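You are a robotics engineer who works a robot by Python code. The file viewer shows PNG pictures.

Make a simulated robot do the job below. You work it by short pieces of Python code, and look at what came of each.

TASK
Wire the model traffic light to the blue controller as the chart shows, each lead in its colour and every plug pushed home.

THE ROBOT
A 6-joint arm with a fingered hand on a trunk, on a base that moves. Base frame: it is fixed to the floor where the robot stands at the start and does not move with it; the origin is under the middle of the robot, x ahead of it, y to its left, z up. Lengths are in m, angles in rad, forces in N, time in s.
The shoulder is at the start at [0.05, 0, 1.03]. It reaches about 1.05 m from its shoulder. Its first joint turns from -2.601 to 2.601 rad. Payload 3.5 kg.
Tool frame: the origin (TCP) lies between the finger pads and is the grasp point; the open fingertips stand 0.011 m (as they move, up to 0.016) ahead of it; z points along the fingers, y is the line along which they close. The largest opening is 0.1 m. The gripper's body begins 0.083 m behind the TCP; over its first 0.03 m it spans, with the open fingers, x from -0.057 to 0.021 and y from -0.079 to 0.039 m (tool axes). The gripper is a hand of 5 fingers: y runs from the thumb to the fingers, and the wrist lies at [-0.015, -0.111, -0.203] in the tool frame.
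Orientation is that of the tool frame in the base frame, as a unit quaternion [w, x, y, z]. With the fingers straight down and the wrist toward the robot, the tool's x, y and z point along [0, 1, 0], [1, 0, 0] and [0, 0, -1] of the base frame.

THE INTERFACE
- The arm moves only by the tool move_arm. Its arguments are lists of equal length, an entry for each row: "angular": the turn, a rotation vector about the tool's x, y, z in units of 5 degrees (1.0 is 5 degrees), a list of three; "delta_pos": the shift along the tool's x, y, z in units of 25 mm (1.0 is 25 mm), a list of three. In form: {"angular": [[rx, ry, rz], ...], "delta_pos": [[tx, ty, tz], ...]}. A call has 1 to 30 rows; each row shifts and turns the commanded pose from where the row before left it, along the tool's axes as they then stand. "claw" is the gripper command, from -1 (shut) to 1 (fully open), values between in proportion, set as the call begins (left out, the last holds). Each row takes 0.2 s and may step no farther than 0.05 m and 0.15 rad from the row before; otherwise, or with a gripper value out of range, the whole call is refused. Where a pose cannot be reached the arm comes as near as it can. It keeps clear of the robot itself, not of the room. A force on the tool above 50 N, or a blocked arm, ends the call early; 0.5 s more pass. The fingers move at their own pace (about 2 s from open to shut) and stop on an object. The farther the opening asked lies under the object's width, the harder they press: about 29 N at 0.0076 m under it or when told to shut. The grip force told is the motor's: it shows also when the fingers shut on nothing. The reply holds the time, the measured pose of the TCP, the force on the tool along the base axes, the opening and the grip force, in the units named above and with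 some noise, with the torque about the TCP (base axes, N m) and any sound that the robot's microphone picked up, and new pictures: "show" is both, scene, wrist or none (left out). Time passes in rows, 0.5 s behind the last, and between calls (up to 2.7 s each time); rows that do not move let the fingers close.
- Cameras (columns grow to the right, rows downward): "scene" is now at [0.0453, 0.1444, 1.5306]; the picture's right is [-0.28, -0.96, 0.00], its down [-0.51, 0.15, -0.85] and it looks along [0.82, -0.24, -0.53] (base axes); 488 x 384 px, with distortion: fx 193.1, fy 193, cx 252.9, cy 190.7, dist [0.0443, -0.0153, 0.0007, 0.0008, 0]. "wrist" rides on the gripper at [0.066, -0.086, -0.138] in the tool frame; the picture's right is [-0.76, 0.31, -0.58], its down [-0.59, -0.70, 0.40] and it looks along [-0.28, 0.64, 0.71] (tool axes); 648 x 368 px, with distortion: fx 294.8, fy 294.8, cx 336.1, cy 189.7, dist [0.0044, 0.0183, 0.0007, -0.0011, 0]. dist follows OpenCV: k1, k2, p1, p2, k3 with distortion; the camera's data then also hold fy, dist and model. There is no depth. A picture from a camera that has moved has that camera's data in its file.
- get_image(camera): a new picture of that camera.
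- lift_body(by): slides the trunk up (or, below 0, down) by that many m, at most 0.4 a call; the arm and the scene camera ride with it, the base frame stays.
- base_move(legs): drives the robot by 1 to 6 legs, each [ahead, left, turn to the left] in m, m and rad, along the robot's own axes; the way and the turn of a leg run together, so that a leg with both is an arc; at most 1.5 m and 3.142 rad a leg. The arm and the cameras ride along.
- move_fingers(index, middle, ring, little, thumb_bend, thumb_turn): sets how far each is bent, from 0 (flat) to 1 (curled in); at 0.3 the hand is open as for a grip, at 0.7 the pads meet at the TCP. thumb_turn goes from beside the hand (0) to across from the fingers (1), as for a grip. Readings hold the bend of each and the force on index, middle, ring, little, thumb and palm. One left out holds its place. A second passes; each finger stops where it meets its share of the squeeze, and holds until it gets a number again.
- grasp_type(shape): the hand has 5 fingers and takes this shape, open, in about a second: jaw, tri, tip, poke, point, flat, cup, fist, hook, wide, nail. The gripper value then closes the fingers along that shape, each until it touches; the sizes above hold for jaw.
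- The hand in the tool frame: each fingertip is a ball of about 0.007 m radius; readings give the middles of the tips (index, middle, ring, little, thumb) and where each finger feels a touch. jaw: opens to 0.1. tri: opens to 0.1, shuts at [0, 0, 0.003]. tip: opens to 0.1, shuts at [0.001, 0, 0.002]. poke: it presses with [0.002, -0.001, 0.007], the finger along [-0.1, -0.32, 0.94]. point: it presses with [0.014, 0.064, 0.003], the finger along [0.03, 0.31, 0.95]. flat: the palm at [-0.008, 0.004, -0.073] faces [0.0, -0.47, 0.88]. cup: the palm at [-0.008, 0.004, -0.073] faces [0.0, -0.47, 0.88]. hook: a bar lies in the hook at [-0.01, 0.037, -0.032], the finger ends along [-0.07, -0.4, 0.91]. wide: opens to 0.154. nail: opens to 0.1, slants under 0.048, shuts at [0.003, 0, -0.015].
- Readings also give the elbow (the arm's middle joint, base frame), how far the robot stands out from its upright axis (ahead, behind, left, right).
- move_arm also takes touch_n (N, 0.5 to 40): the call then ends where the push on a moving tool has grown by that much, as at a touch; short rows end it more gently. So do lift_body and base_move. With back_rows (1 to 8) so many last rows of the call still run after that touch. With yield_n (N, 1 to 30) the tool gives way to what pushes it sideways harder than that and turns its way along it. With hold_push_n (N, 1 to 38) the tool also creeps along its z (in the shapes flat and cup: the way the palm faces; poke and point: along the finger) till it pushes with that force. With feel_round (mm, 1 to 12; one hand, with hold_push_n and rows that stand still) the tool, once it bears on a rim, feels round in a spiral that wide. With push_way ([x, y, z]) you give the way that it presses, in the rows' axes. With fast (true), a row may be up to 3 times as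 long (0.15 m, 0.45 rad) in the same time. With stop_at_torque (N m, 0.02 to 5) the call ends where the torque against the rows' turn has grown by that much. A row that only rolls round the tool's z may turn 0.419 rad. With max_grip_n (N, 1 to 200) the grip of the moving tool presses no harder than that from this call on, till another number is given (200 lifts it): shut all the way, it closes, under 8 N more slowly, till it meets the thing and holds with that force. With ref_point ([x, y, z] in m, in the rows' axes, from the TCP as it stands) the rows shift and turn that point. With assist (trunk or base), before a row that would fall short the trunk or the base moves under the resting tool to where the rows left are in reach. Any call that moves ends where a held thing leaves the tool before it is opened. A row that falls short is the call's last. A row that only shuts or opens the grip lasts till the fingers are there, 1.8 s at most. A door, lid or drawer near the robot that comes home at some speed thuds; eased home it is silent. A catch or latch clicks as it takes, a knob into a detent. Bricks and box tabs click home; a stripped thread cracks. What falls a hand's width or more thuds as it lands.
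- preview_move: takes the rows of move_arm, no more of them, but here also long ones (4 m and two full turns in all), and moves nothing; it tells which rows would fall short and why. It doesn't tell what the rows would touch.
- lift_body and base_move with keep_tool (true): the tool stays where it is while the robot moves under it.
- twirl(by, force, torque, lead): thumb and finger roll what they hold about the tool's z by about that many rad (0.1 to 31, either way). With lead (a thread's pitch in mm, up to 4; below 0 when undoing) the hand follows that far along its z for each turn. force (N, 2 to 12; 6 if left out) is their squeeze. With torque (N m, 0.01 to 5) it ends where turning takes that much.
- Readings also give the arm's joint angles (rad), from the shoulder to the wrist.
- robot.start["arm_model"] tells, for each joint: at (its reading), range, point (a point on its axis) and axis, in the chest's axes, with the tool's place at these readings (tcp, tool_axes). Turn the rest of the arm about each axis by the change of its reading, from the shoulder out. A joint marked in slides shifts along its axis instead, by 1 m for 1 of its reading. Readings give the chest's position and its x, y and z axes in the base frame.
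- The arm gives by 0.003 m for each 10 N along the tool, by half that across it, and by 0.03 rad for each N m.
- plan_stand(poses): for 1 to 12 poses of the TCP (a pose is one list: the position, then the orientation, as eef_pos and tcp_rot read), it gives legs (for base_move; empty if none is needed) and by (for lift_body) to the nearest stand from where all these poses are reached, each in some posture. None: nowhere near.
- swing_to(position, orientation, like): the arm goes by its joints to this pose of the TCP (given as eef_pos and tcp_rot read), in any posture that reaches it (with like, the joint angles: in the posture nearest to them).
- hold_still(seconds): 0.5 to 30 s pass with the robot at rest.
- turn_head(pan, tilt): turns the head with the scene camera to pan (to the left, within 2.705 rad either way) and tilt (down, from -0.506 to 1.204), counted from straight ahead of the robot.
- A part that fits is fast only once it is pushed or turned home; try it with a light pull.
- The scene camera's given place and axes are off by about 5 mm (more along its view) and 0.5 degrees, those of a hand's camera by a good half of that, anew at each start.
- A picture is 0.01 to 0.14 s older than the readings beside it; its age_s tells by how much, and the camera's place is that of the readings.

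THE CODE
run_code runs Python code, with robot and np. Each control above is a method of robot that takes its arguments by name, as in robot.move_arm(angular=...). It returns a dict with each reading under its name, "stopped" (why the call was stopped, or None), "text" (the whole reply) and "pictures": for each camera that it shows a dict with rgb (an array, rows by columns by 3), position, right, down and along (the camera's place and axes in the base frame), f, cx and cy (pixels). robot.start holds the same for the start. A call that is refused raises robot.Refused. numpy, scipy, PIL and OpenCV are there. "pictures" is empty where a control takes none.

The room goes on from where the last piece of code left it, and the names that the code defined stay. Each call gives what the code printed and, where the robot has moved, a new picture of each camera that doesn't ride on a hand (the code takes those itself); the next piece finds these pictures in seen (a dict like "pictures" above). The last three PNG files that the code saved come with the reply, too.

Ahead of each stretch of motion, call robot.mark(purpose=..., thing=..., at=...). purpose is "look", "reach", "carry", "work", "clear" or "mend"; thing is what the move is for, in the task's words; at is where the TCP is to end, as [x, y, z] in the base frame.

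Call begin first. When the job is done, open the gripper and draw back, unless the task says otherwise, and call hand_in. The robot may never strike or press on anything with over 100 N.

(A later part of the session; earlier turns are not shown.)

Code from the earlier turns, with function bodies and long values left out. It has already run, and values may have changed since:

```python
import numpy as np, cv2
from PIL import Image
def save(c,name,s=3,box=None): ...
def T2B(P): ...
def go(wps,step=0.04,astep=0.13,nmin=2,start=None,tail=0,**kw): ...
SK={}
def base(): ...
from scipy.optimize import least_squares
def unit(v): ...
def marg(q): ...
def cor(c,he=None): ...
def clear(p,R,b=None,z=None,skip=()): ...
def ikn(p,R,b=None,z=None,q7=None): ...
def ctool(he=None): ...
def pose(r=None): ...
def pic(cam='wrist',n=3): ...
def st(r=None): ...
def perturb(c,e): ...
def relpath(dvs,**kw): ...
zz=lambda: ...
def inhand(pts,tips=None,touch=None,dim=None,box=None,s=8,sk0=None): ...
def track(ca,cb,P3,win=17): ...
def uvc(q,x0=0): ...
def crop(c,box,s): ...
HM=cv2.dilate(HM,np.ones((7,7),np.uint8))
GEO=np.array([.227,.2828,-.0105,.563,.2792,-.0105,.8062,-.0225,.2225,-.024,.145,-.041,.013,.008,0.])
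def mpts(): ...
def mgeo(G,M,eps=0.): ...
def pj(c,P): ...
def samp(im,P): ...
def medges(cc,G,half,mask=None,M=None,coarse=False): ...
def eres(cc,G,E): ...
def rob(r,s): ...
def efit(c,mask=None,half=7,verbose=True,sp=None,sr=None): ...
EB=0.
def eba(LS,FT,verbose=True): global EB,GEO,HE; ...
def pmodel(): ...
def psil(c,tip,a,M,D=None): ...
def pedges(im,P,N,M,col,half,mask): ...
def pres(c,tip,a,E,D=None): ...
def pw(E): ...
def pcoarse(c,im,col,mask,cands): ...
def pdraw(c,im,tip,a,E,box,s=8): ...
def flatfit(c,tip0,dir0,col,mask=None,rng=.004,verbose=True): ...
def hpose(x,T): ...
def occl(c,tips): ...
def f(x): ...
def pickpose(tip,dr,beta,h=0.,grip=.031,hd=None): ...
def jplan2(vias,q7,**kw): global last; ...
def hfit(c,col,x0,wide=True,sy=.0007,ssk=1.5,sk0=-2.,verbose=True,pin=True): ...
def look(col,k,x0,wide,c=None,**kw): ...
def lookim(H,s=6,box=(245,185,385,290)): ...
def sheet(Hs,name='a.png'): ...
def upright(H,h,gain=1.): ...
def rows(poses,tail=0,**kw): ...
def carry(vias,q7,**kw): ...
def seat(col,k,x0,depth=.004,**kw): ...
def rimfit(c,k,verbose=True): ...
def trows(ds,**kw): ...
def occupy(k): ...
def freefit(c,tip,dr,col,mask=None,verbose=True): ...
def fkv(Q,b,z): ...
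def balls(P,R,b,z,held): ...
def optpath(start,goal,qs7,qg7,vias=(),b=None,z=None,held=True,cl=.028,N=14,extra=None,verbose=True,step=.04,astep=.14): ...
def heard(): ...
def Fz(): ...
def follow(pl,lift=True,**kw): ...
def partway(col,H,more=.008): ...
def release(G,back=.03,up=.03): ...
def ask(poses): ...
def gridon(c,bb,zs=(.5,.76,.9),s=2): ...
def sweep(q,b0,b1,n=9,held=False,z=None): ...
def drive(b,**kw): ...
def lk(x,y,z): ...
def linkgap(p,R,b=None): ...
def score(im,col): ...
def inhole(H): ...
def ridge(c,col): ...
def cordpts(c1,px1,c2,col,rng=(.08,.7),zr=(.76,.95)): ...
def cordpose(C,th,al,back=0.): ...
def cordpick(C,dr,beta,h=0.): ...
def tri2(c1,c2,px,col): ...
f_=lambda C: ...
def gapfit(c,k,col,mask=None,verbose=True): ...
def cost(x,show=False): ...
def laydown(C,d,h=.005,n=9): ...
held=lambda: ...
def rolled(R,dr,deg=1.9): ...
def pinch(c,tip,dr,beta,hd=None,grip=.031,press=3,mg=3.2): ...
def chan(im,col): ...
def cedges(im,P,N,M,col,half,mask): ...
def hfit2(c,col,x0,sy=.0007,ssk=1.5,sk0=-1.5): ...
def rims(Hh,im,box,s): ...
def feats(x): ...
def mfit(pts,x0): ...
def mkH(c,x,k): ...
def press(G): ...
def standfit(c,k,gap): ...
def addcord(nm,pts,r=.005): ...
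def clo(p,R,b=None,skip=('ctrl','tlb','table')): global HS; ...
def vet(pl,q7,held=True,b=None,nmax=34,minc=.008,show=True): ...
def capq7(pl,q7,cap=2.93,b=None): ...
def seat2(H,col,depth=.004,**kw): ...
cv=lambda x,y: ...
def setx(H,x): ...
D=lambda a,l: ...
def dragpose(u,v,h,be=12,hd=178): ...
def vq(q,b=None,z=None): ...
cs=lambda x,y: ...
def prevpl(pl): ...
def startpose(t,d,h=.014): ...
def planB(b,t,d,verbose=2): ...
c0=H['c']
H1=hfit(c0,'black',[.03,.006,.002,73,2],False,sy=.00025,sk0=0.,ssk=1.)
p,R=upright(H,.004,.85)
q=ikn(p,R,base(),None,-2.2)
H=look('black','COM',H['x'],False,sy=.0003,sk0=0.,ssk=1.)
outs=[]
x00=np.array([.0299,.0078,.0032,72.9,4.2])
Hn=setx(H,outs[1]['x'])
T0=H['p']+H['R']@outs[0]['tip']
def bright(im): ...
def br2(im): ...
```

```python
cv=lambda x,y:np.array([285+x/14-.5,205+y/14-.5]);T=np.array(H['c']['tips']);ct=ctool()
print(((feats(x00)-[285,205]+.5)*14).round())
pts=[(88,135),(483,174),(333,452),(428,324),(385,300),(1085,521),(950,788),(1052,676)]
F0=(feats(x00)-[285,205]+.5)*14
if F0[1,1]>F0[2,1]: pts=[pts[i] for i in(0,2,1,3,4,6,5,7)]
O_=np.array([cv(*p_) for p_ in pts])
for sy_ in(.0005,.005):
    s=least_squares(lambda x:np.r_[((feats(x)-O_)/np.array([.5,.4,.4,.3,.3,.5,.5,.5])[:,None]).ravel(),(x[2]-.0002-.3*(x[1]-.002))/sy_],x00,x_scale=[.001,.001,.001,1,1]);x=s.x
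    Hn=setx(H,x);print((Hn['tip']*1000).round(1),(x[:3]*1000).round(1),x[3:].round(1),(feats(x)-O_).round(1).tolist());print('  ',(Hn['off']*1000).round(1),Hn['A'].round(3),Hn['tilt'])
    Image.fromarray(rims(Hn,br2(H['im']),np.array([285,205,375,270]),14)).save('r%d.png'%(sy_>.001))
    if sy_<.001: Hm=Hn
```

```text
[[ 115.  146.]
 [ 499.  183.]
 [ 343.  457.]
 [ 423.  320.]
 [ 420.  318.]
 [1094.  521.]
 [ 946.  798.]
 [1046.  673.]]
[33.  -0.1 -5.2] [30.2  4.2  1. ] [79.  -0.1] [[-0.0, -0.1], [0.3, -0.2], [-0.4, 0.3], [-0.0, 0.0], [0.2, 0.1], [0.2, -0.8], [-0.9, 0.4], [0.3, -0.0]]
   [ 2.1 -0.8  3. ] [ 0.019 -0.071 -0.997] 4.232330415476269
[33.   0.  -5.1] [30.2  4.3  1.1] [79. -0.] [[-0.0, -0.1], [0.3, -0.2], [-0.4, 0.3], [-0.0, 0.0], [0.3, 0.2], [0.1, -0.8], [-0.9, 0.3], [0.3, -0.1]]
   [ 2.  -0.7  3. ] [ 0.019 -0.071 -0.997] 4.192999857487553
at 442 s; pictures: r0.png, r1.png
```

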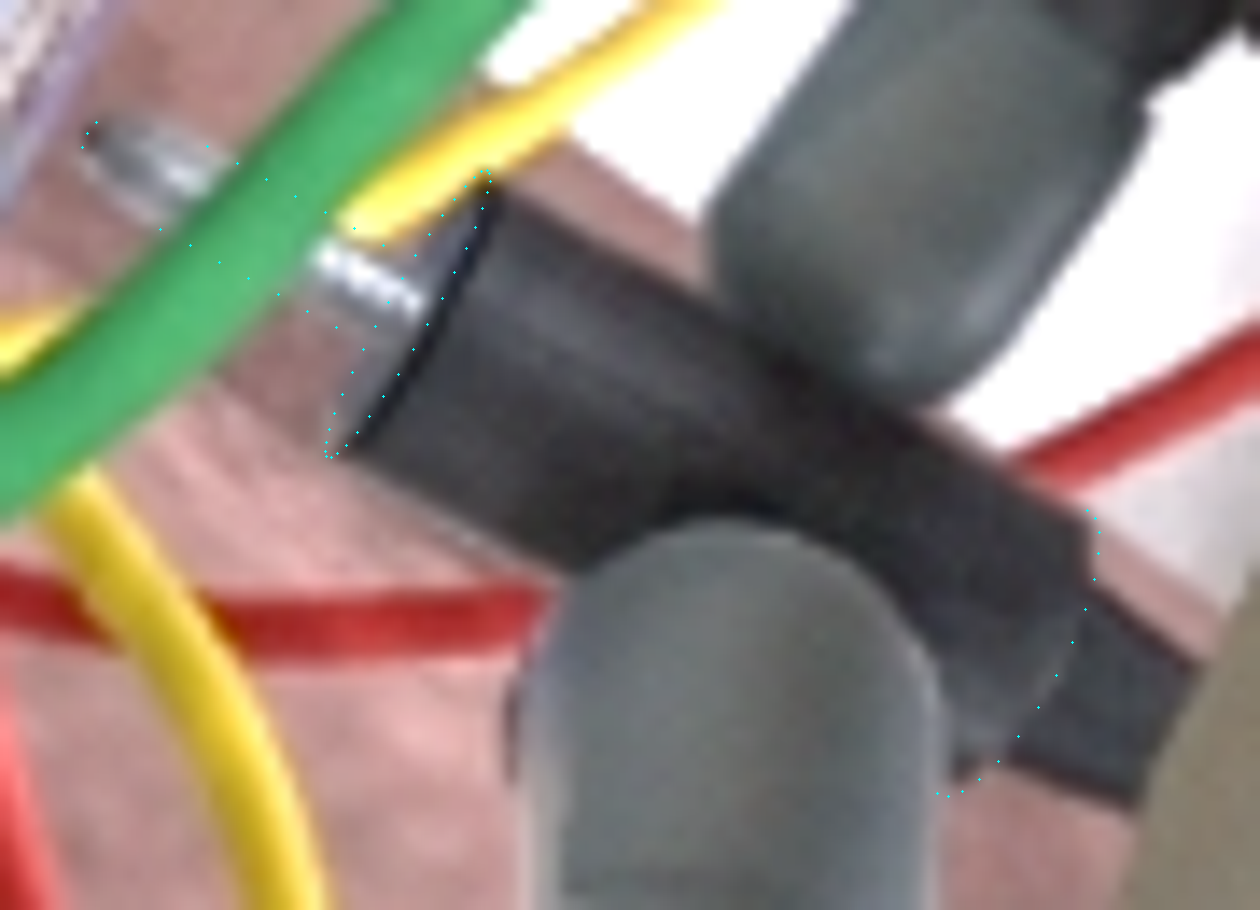

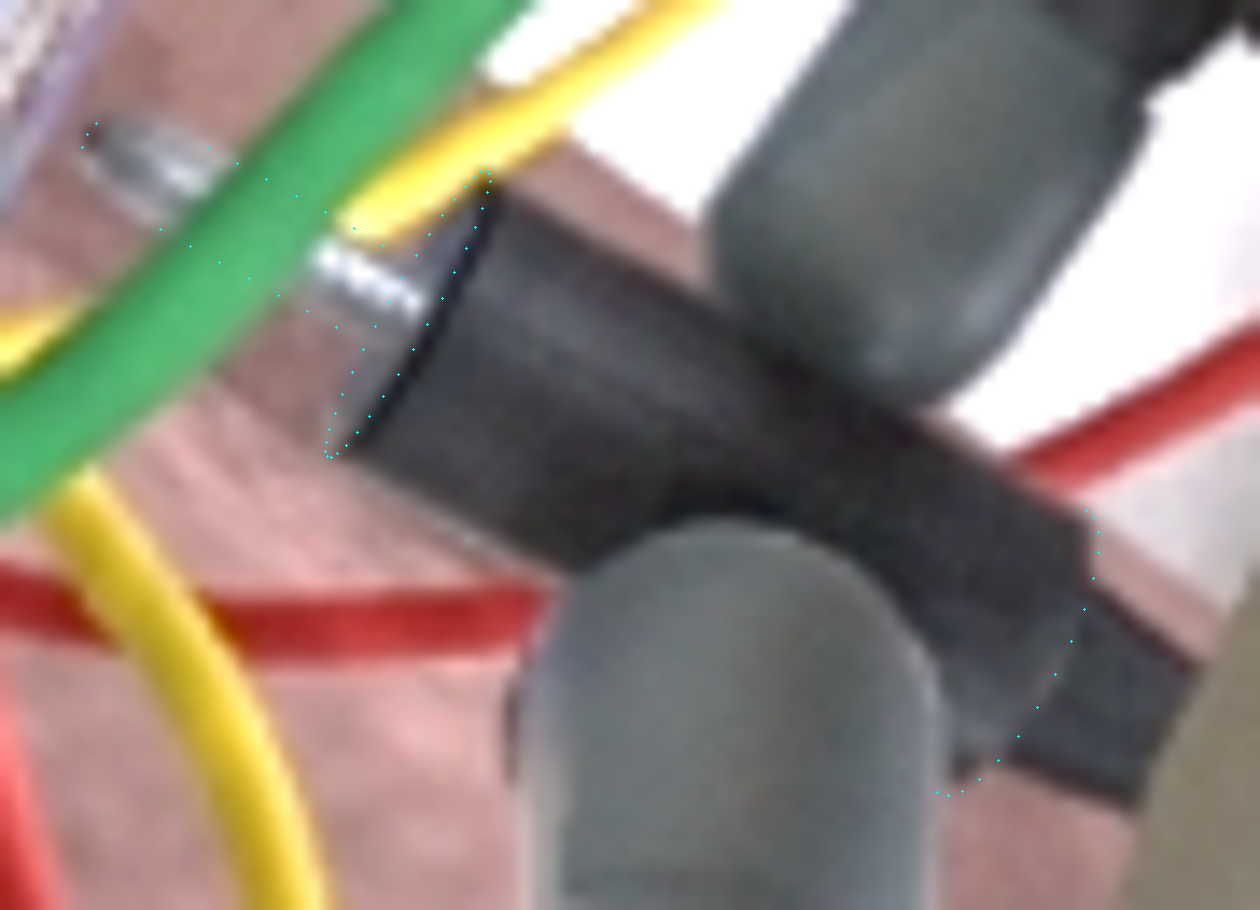

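```python
s=least_squares(lambda x:np.r_[((feats(x)-O_)/np.array([.5,.4,.4,.3,.3,.5,.5,.5])[:,None]).ravel(),(x[2]-.0002-.3*(x[1]-.002))/.0005,(x[1]-.0052)/.0005],Hm['x'],x_scale=[.001,.001,.001,1,1]);Hm=setx(H,s.x)
print((Hm['x'][:3]*1000).round(1),Hm['x'][3:].round(1),(Hm['off']*1000).round(1),Hm['A'].round(3),Hm['tilt'])
d=H['c'];box=np.array([150,60,400,300]);o=crop(dict(rgb=bright(d['rgb'])),box,5)
E=d['E'];r_=eres(d,GEO,E)+EB
for P_,rr_ in zip(E[1],r_): cv2.circle(o,tuple(((P_-box[:2]+.5)*5).astype(int)),2,(0,255,0) if abs(rr_)<.5 else (255,0,0),-1)
for k_ in('COM','5','4','3'): cv2.drawMarker(o,tuple(((pj(d,[SK[k_]])[0]-box[:2]+.5)*5).astype(int)),(255,255,0),cv2.MARKER_CROSS,12,1)
Image.fromarray(o).save('r.png')
d2=efit(pic(n=1),HM.copy(),half=3);print(((d2['pose'][0]+d2['pose'][1]@Hm['tip']-SK['COM'])*1000).round(1))
```

```text
[30.1  4.9  1.4] [78.9  0.1] [ 1.7 -0.   3.1] [ 0.018 -0.068 -0.997] 4.0523359756665025
efit n 138 inl 0.83 med 0.13 tcp shift [ 0.4  0.6 -0.6] rot [-0.7 -1.8 -2.3]
[ 1.7 -0.   3.1]
at 442 s; pictures: r.png
```

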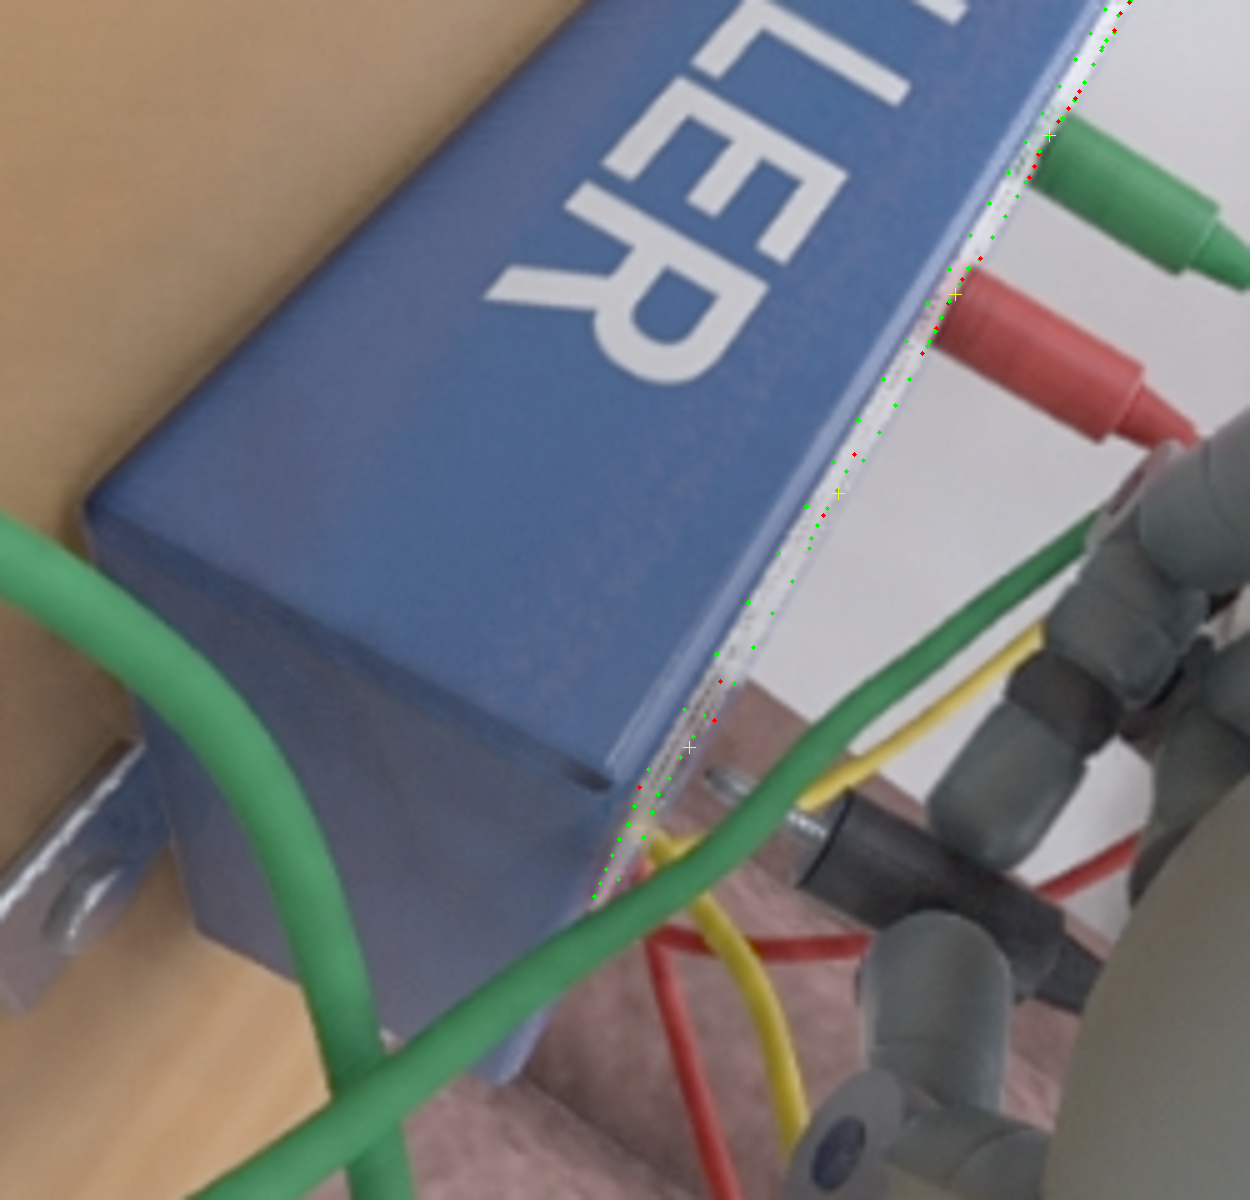

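```python
def show2(d,box,s,nm):
    box=np.array(box);o=crop(dict(rgb=bright(d['rgb'])),box,s)
    for k_ in('COM','5','4','3','1'):
        for z_ in (0,.0277) if k_ in '431' else (0,):
            v=unit((d['position']-SK[k_])*[1,1,0]);n_=np.cross(v,[0,0,1])
            for e_ in(-1,0,1): cv2.drawMarker(o,tuple(((pj(d,[SK[k_]+[0,0,z_]+e_*.0063*n_])[0]-box[:2]+.5)*s).astype(int)),(255,255,0),cv2.MARKER_CROSS,8,1)
    Image.fromarray(o).save(nm)
show2(c0,(210,15,410,250),5,'r0.png');show2(H['c'],(230,20,430,250),5,'r1.png')
# second picture with the first picture's base-frame correction
raw=pic(n=1); d3=cor(perturb(raw,c0['e'])); show2(d3,(230,20,430,250),5,'r2.png'); print(((d3['pose'][0]+d3['pose'][1]@Hm['tip']-SK['COM'])*1000).round(1))
```

```text
[ 0.6 -0.4  4.3]
at 442 s; pictures: r0.png, r1.png, r2.png
```

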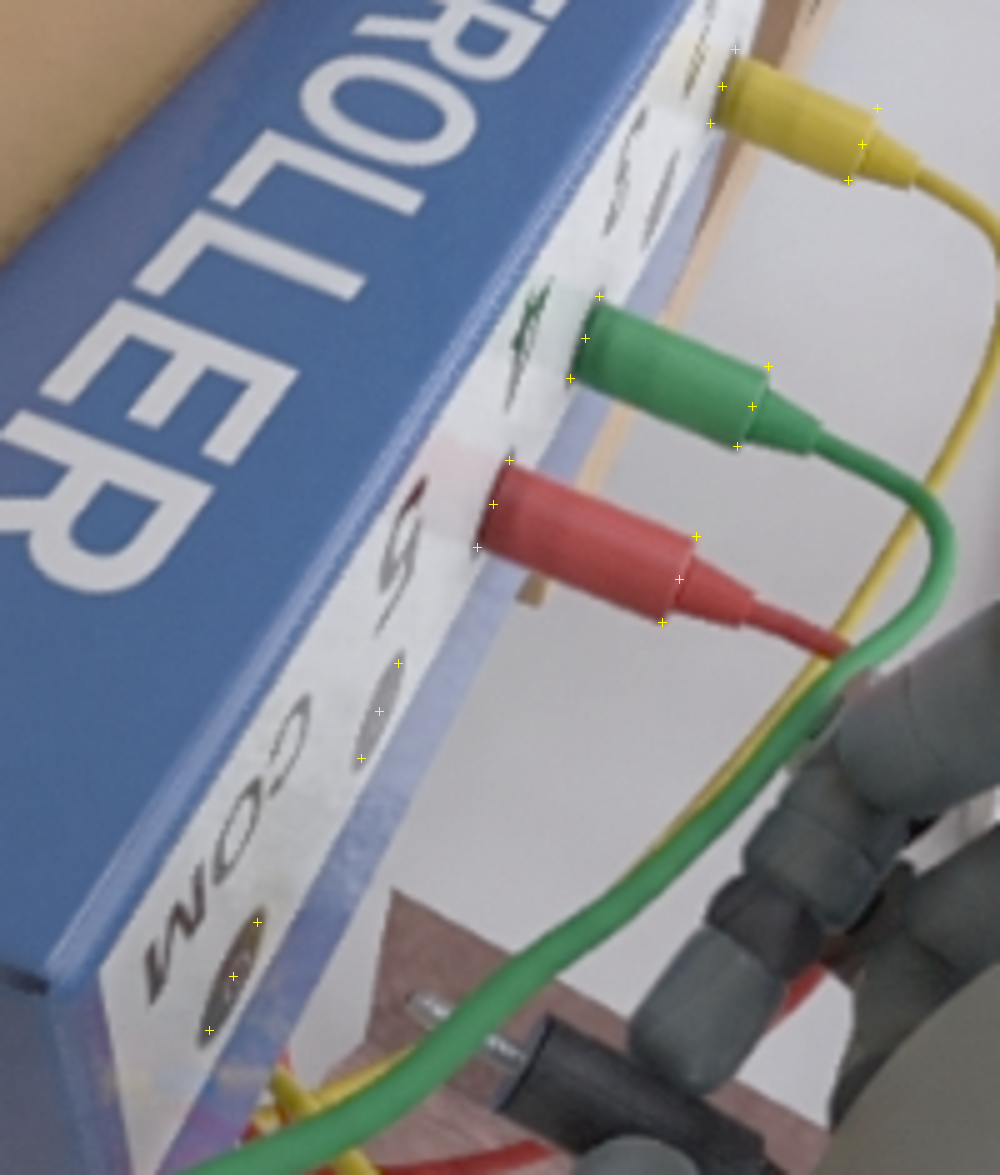

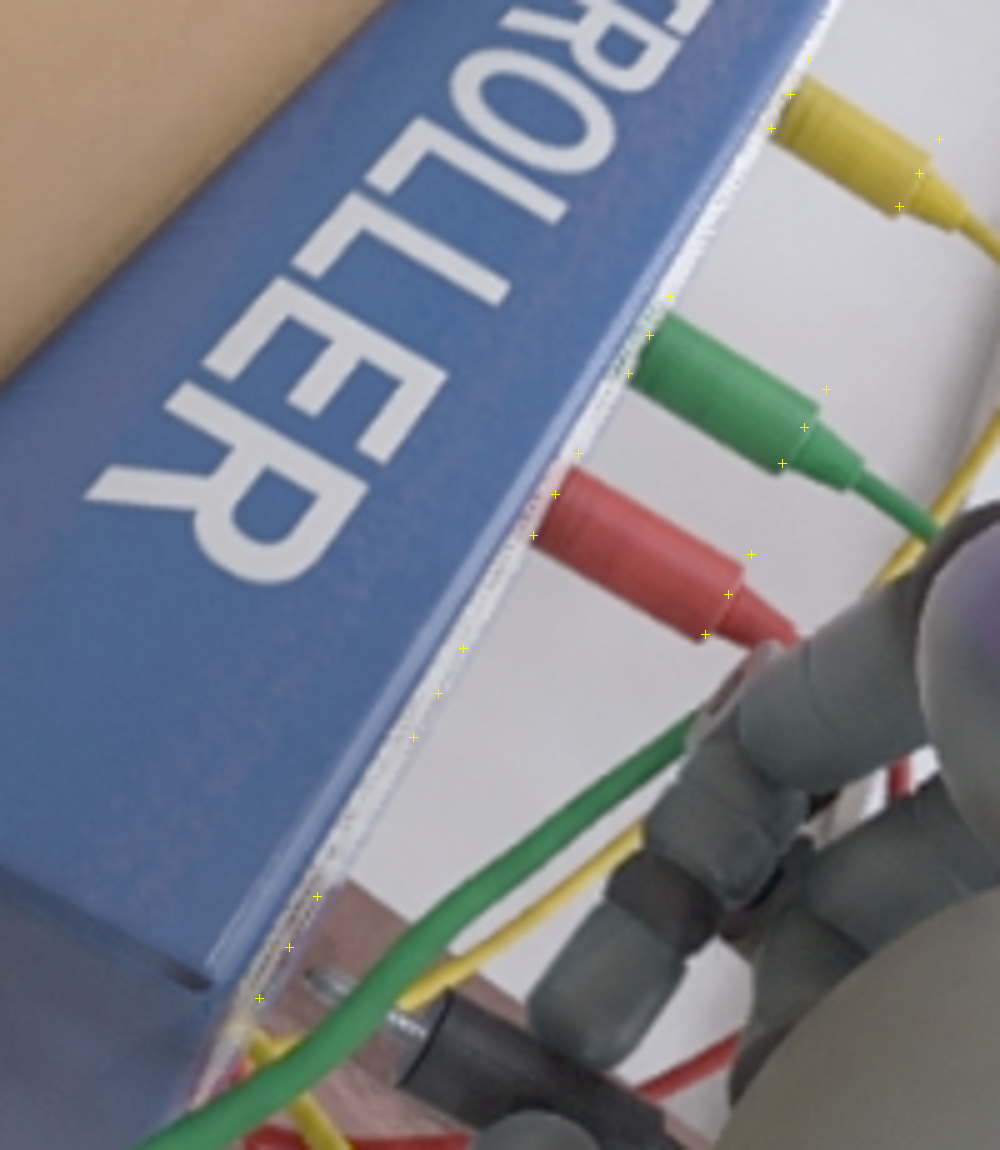

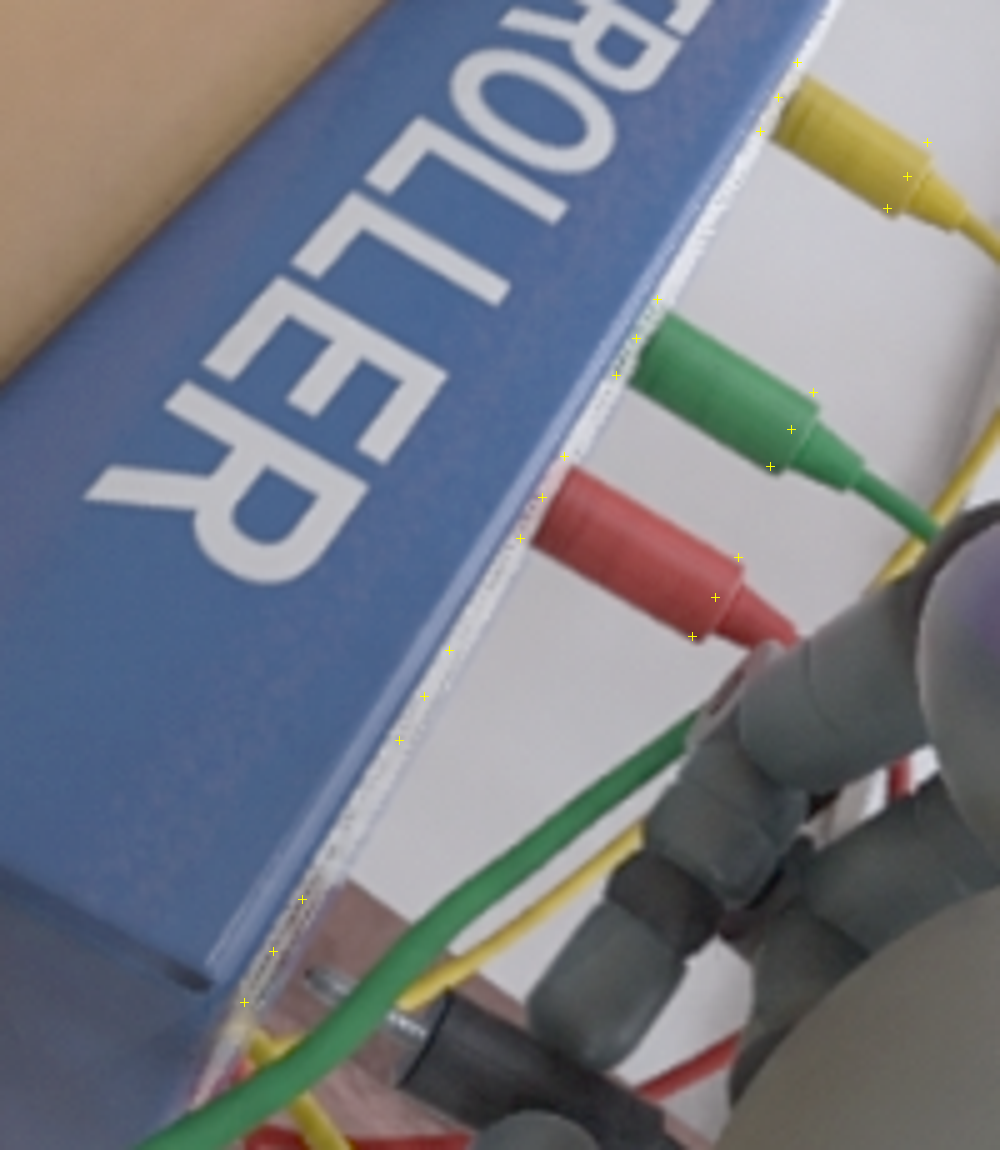

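```python
H=Hm;p0,R0=H['p'],H['R']
print(clear(p0+[0,0,-.02],R0)[:6],ikn(p0+[0,0,-.02],R0,base(),None,-2.5).round(3))
sh=np.array([-.0003,.0002,0]);zs=np.array([-.0008,-.002,-.0032,-.0045,-.006,-.0074])
robot.mark(purpose='work',thing='put the black plug into the controller socket COM',at=T2B(p0+[0,0,-.0074]).tolist())
r=rows([(p0,R0)]+[(p0+sh+[0,-.0005*max(0,(-z_-.0035)/.004),z_],R0) for z_ in zs],touch_n=3.5);st()
c2=pic(n=1);save(c2,'w.png',2)
Hc=dict(H);Image.fromarray(rims(H,br2(c2['rgb']),np.array([275,195,375,270]),12)).save('r.png')
```

```text
[(-0.019, 'g3_3', 'mid'), (-0.013, 'gloop', 'thumb'), (0.001, 'g3_2', 'lit'), (0.006, 'ctrl', 'idx'), (0.013, 'table', 'cam'), (0.024, 'plug4', 'idx')] [-0.114  1.562  0.     0.037  1.076 -0.466 -2.559]
stop stopped in row 5: the force on the tool changed by as much as was aske t 443.9 p [0.4287 0.2924 0.8342] rd [1.  0.3 0.7] F [ 0.1 -0.1  0.9] w 0.0064 gf 3.2 ff [2.8, 0.0, 0.1, 0.0, 2.9, 0.1] q [-0.11, 1.593, 0.0, 0.031, 1.031, -0.487, -2.508]
    ["stopped in row 5: the force on the tool changed by as much as was asked; the commanded pose now lies on the row's line, as far along as the tool got"]
at 444 s; pictures: scene, w.png, r.png
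```

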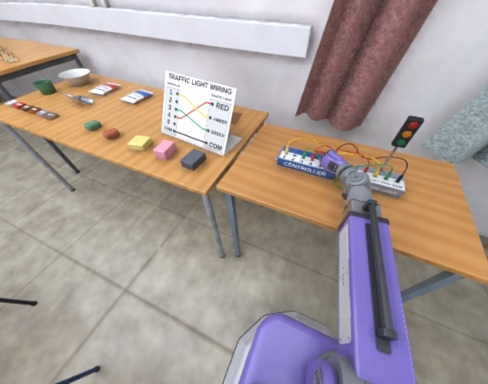

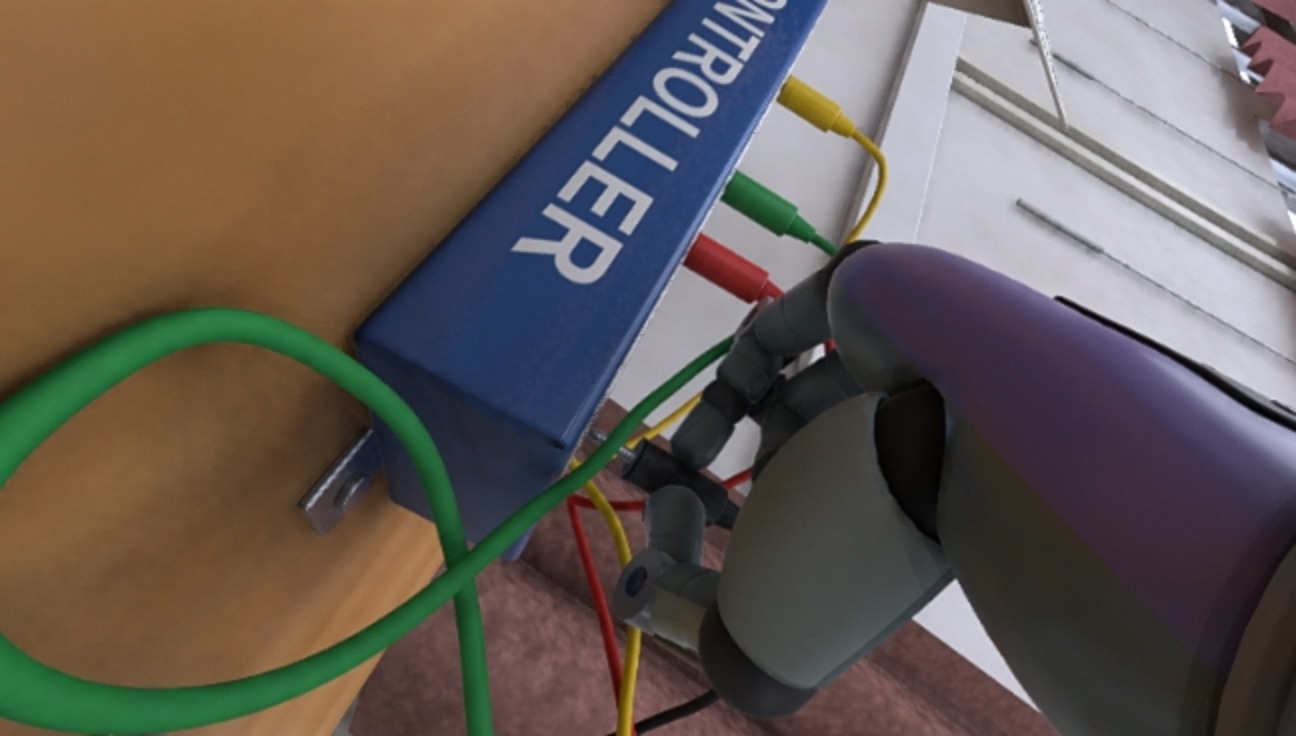

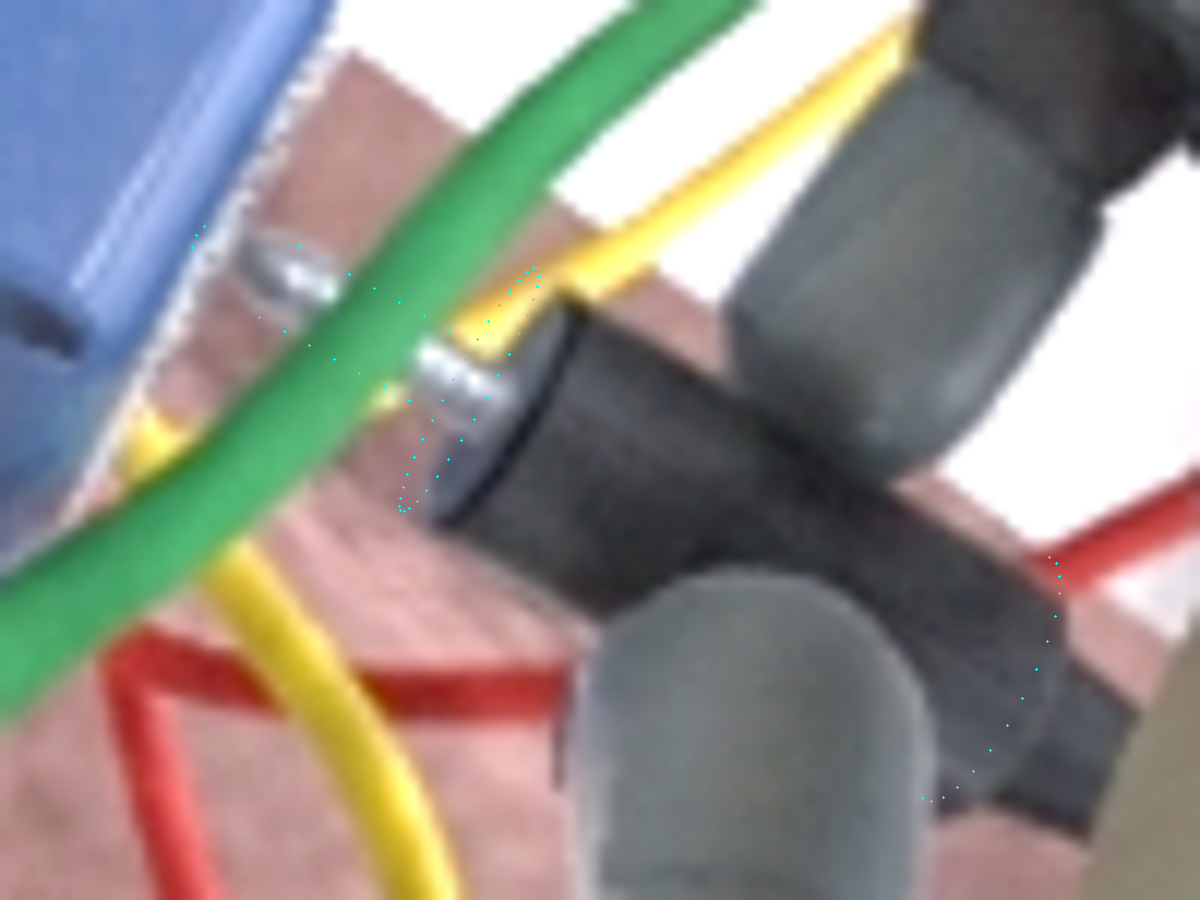

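```python
c2=pic(n=4);print(c2['tips'][[0,4]]*1000,c2['pose'][0],(c2['pose'][0]-raw['pose'][0])*1000)
o=crop(dict(rgb=br2(c2['rgb'])),(285,205,375,270),14)
for x_ in range(0,o.shape[1],100):
    for y_ in range(0,o.shape[0],100): cv2.drawMarker(o,(x_,y_),(255,255,0),cv2.MARKER_CROSS,6,1)
Image.fromarray(o).save('r0.png')
d3=cor(perturb(c2,c0['e']));show2(d3,(230,20,430,250),5,'r1.png');print(robot.get_image(camera='wrist').get('t'))
```

```text
[[  5.3  10.  -15.5]
 [  4.1 -11.9 -14.9]] [0.4287 0.2924 0.8342] [-1.1752 -0.4067 -5.154 ]
None
at 444 s; pictures: r0.png, r1.png
```

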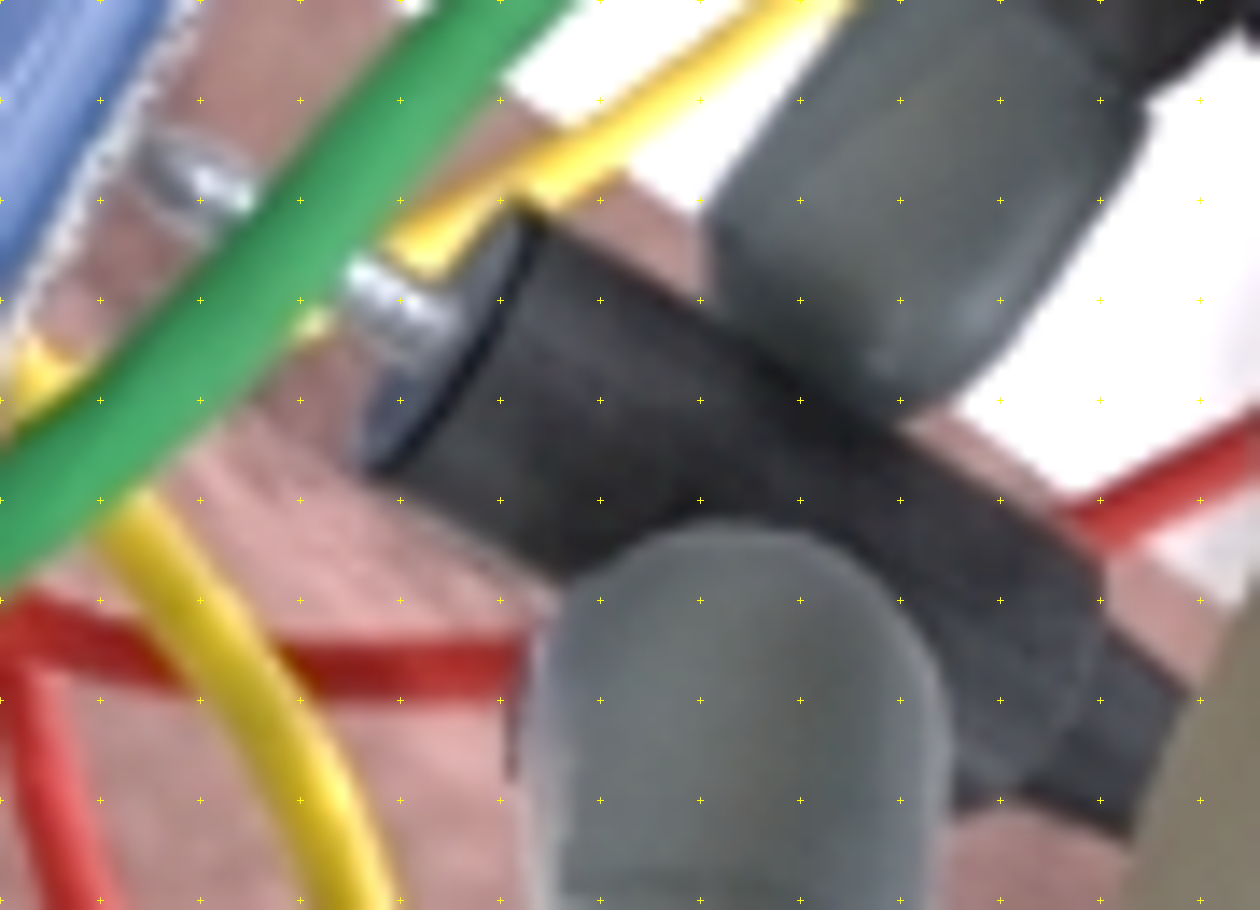

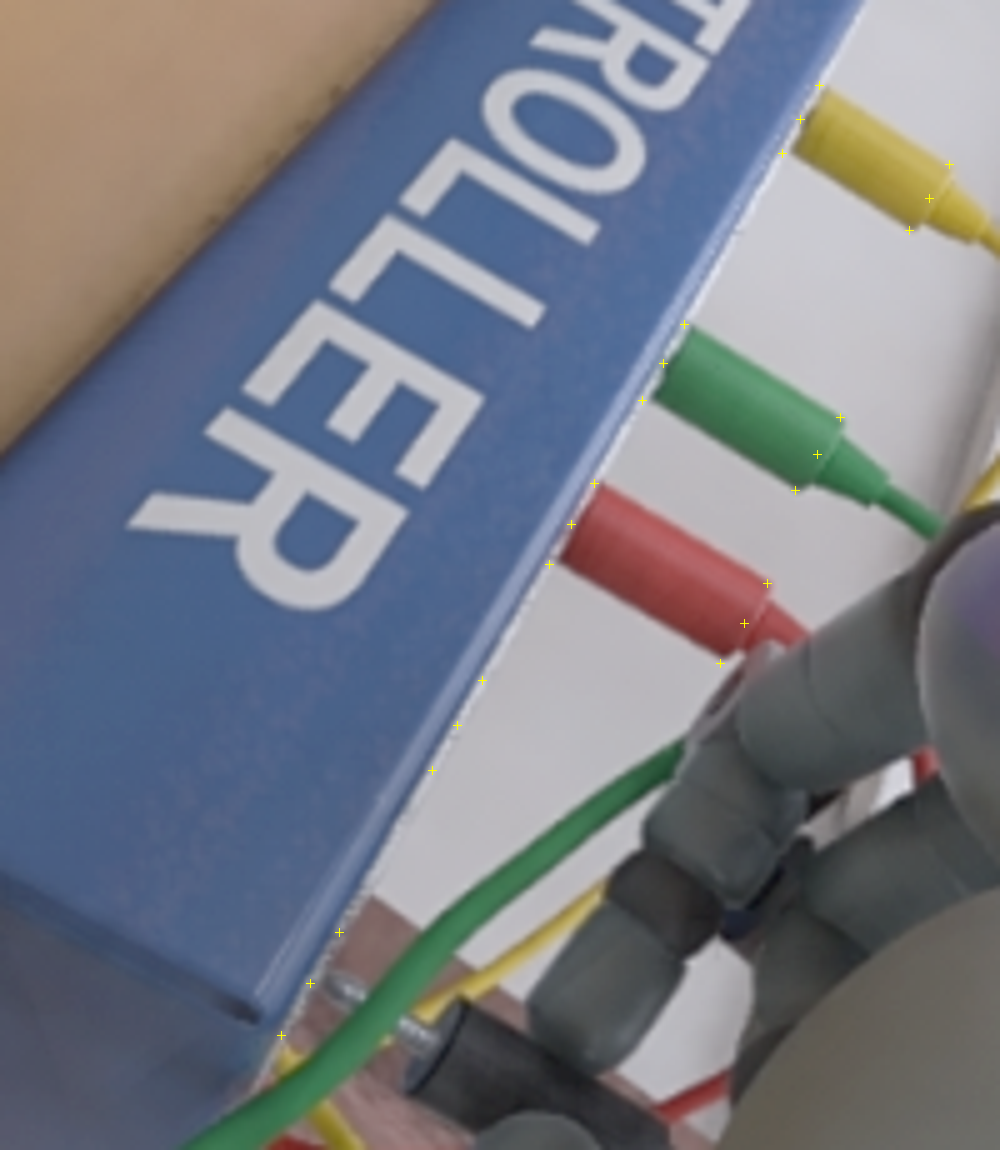

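```python
T=np.array(H['c']['tips'])
def mf(pts,x0,prior=None,sg=[.5,.4,.4,.3,.3,.5,.9,.5]):
    O_=np.array([cv(*p_) for p_ in pts])
    s=least_squares(lambda x:np.r_[((feats(x)-O_)/np.array(sg)[:,None]).ravel(),(x[2]-.0002-.3*(x[1]-.002))/.001,0 if prior is None else (x[1]-prior)/.0005],x0,x_scale=[.001,.001,.001,1,1]);x=s.x
    J=s.jac;C=np.linalg.inv(J.T@J)
    print((x[:3]*1000).round(1),x[3:].round(1),'sd',(np.sqrt(np.diag(C))*[1000,1000,1000,1,1]).round(1),(feats(x)-O_).round(1).tolist());return x
pts2=[(133,147),(517,198),(366,472),(474,353),(408,317),(1102,565),(950,825),(1078,722)]
H2=dict(H,p=d3['pose'][0],R=d3['pose'][1])
for pr in(None,.0052):
    x=mf(pts2,H['x'],pr);Hn=setx(H2,x);print('  ',(Hn['off']*1000).round(1),Hn['A'].round(3),Hn['tilt'])
Image.fromarray(rims(Hn,br2(c2['rgb']),np.array([285,205,375,270]),14)).save('r1.png')
print('pinch centre - socket',((Hn['p']+Hn['R']@((T[0]+T[4])/2)-SK['COM'])*1000).round(1),'camera',(d3['position']-SK['COM']).round(3))
```

```text
[28.4  4.6  0.5] [83.5 -0.3] sd [0.2 0.8 0.5 0.8 0.6] [[-0.2, -0.1], [0.7, -0.2], [-0.7, 0.4], [-0.1, 0.1], [0.4, 0.1], [-0.1, -0.8], [-0.6, 0.3], [-0.3, 0.0]]
   [ 0.3 -3.4  0.7] [ 0.014 -0.148 -0.989] 8.521845898796702
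[28.3  5.   0.8] [83.4 -0.2] sd [0.1 0.4 0.3 0.8 0.6] [[-0.1, -0.1], [0.7, -0.1], [-0.7, 0.3], [-0.1, 0.1], [0.4, 0.1], [-0.2, -0.8], [-0.6, 0.2], [-0.4, -0.0]]
   [ 0.  -2.9  0.8] [ 0.013 -0.145 -0.989] 8.38699989837775
pinch centre - socket [-0.2 -3.8 29.5] camera [ 0.068 -0.146  0.002]
at 444 s; pictures: r1.png
```

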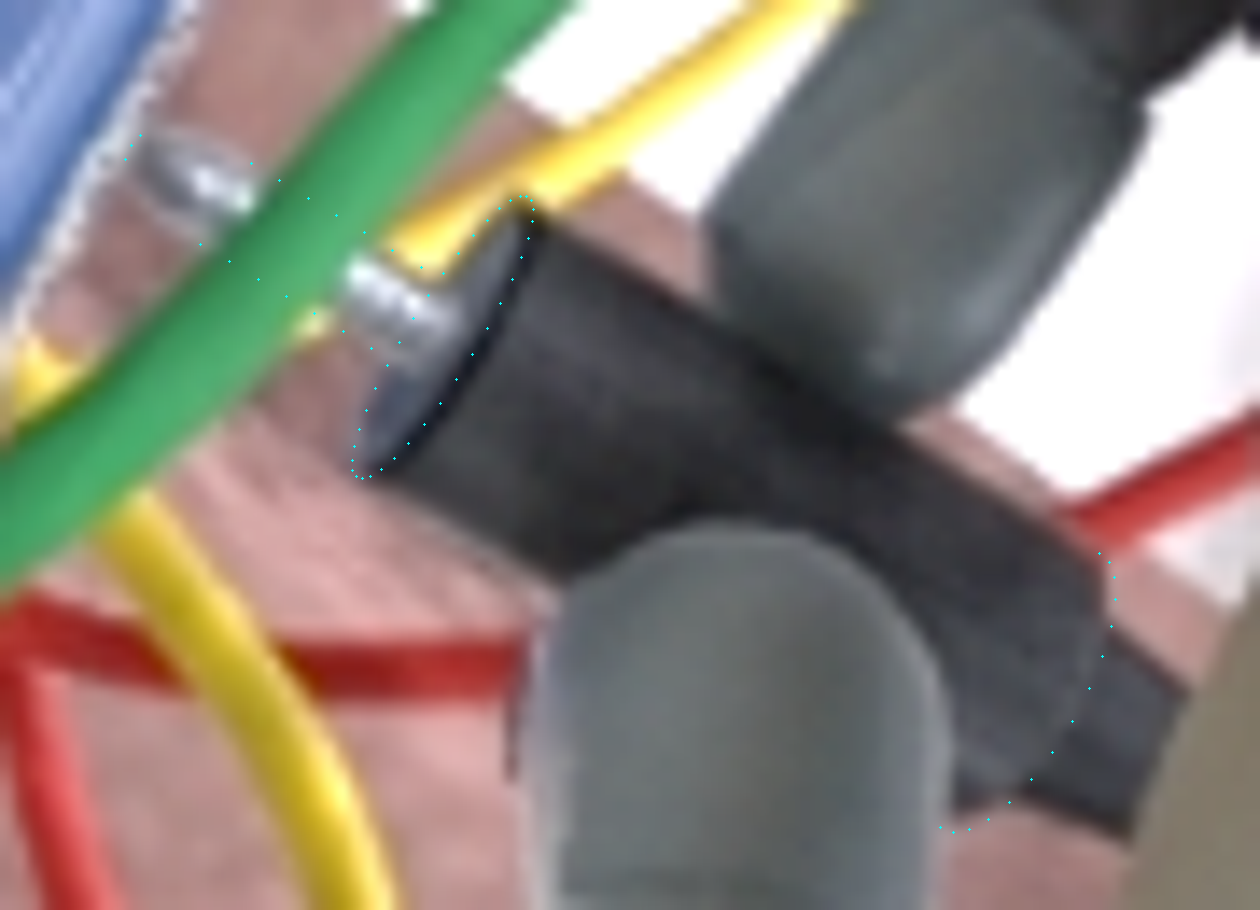

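```python
Hq=Hn;p0,R0=pose()
robot.mark(purpose='mend',thing='bring the black plug over the hole of COM',at=T2B(p0+[-.0006,.0056,.001]).tolist())
r=rows([(p0,R0)]+[(p0+np.array(d_)/1000,R0) for d_ in[(0,.8,1.2),(-.4,4,1.4),(-.6,5.6,1.)]]);st()
c3=pic(n=3);d3=cor(perturb(c3,c0['e']));show2(d3,(230,20,430,250),5,'r1.png')
Hn=setx(dict(H,p=d3['pose'][0],R=d3['pose'][1]),Hq['x']);print((Hn['off']*1000).round(1),Hn['A'].round(3),(c3['pose'][0]-c2['pose'][0])*1000)
Image.fromarray(rims(Hn,br2(c3['rgb']),np.array([275,195,375,270]),12)).save('r0.png')
```

```text
stop None t 444.9 p [0.4278 0.2981 0.8367] rd [ 2.9  0.5 -1.5] F [-0.1 -0.1  0.2] w 0.0063 gf 3.1 ff [2.9, 0.0, 0.1, 0.1, 2.9, 0.0] q [-0.11, 1.595, 0.0, 0.037, 1.028, -0.489, -2.505]
[-1.   2.8  3.3] [ 0.01  -0.146 -0.989] [-0.9872  5.6485  2.5309]
at 445 s; pictures: scene, r1.png, r0.png
```

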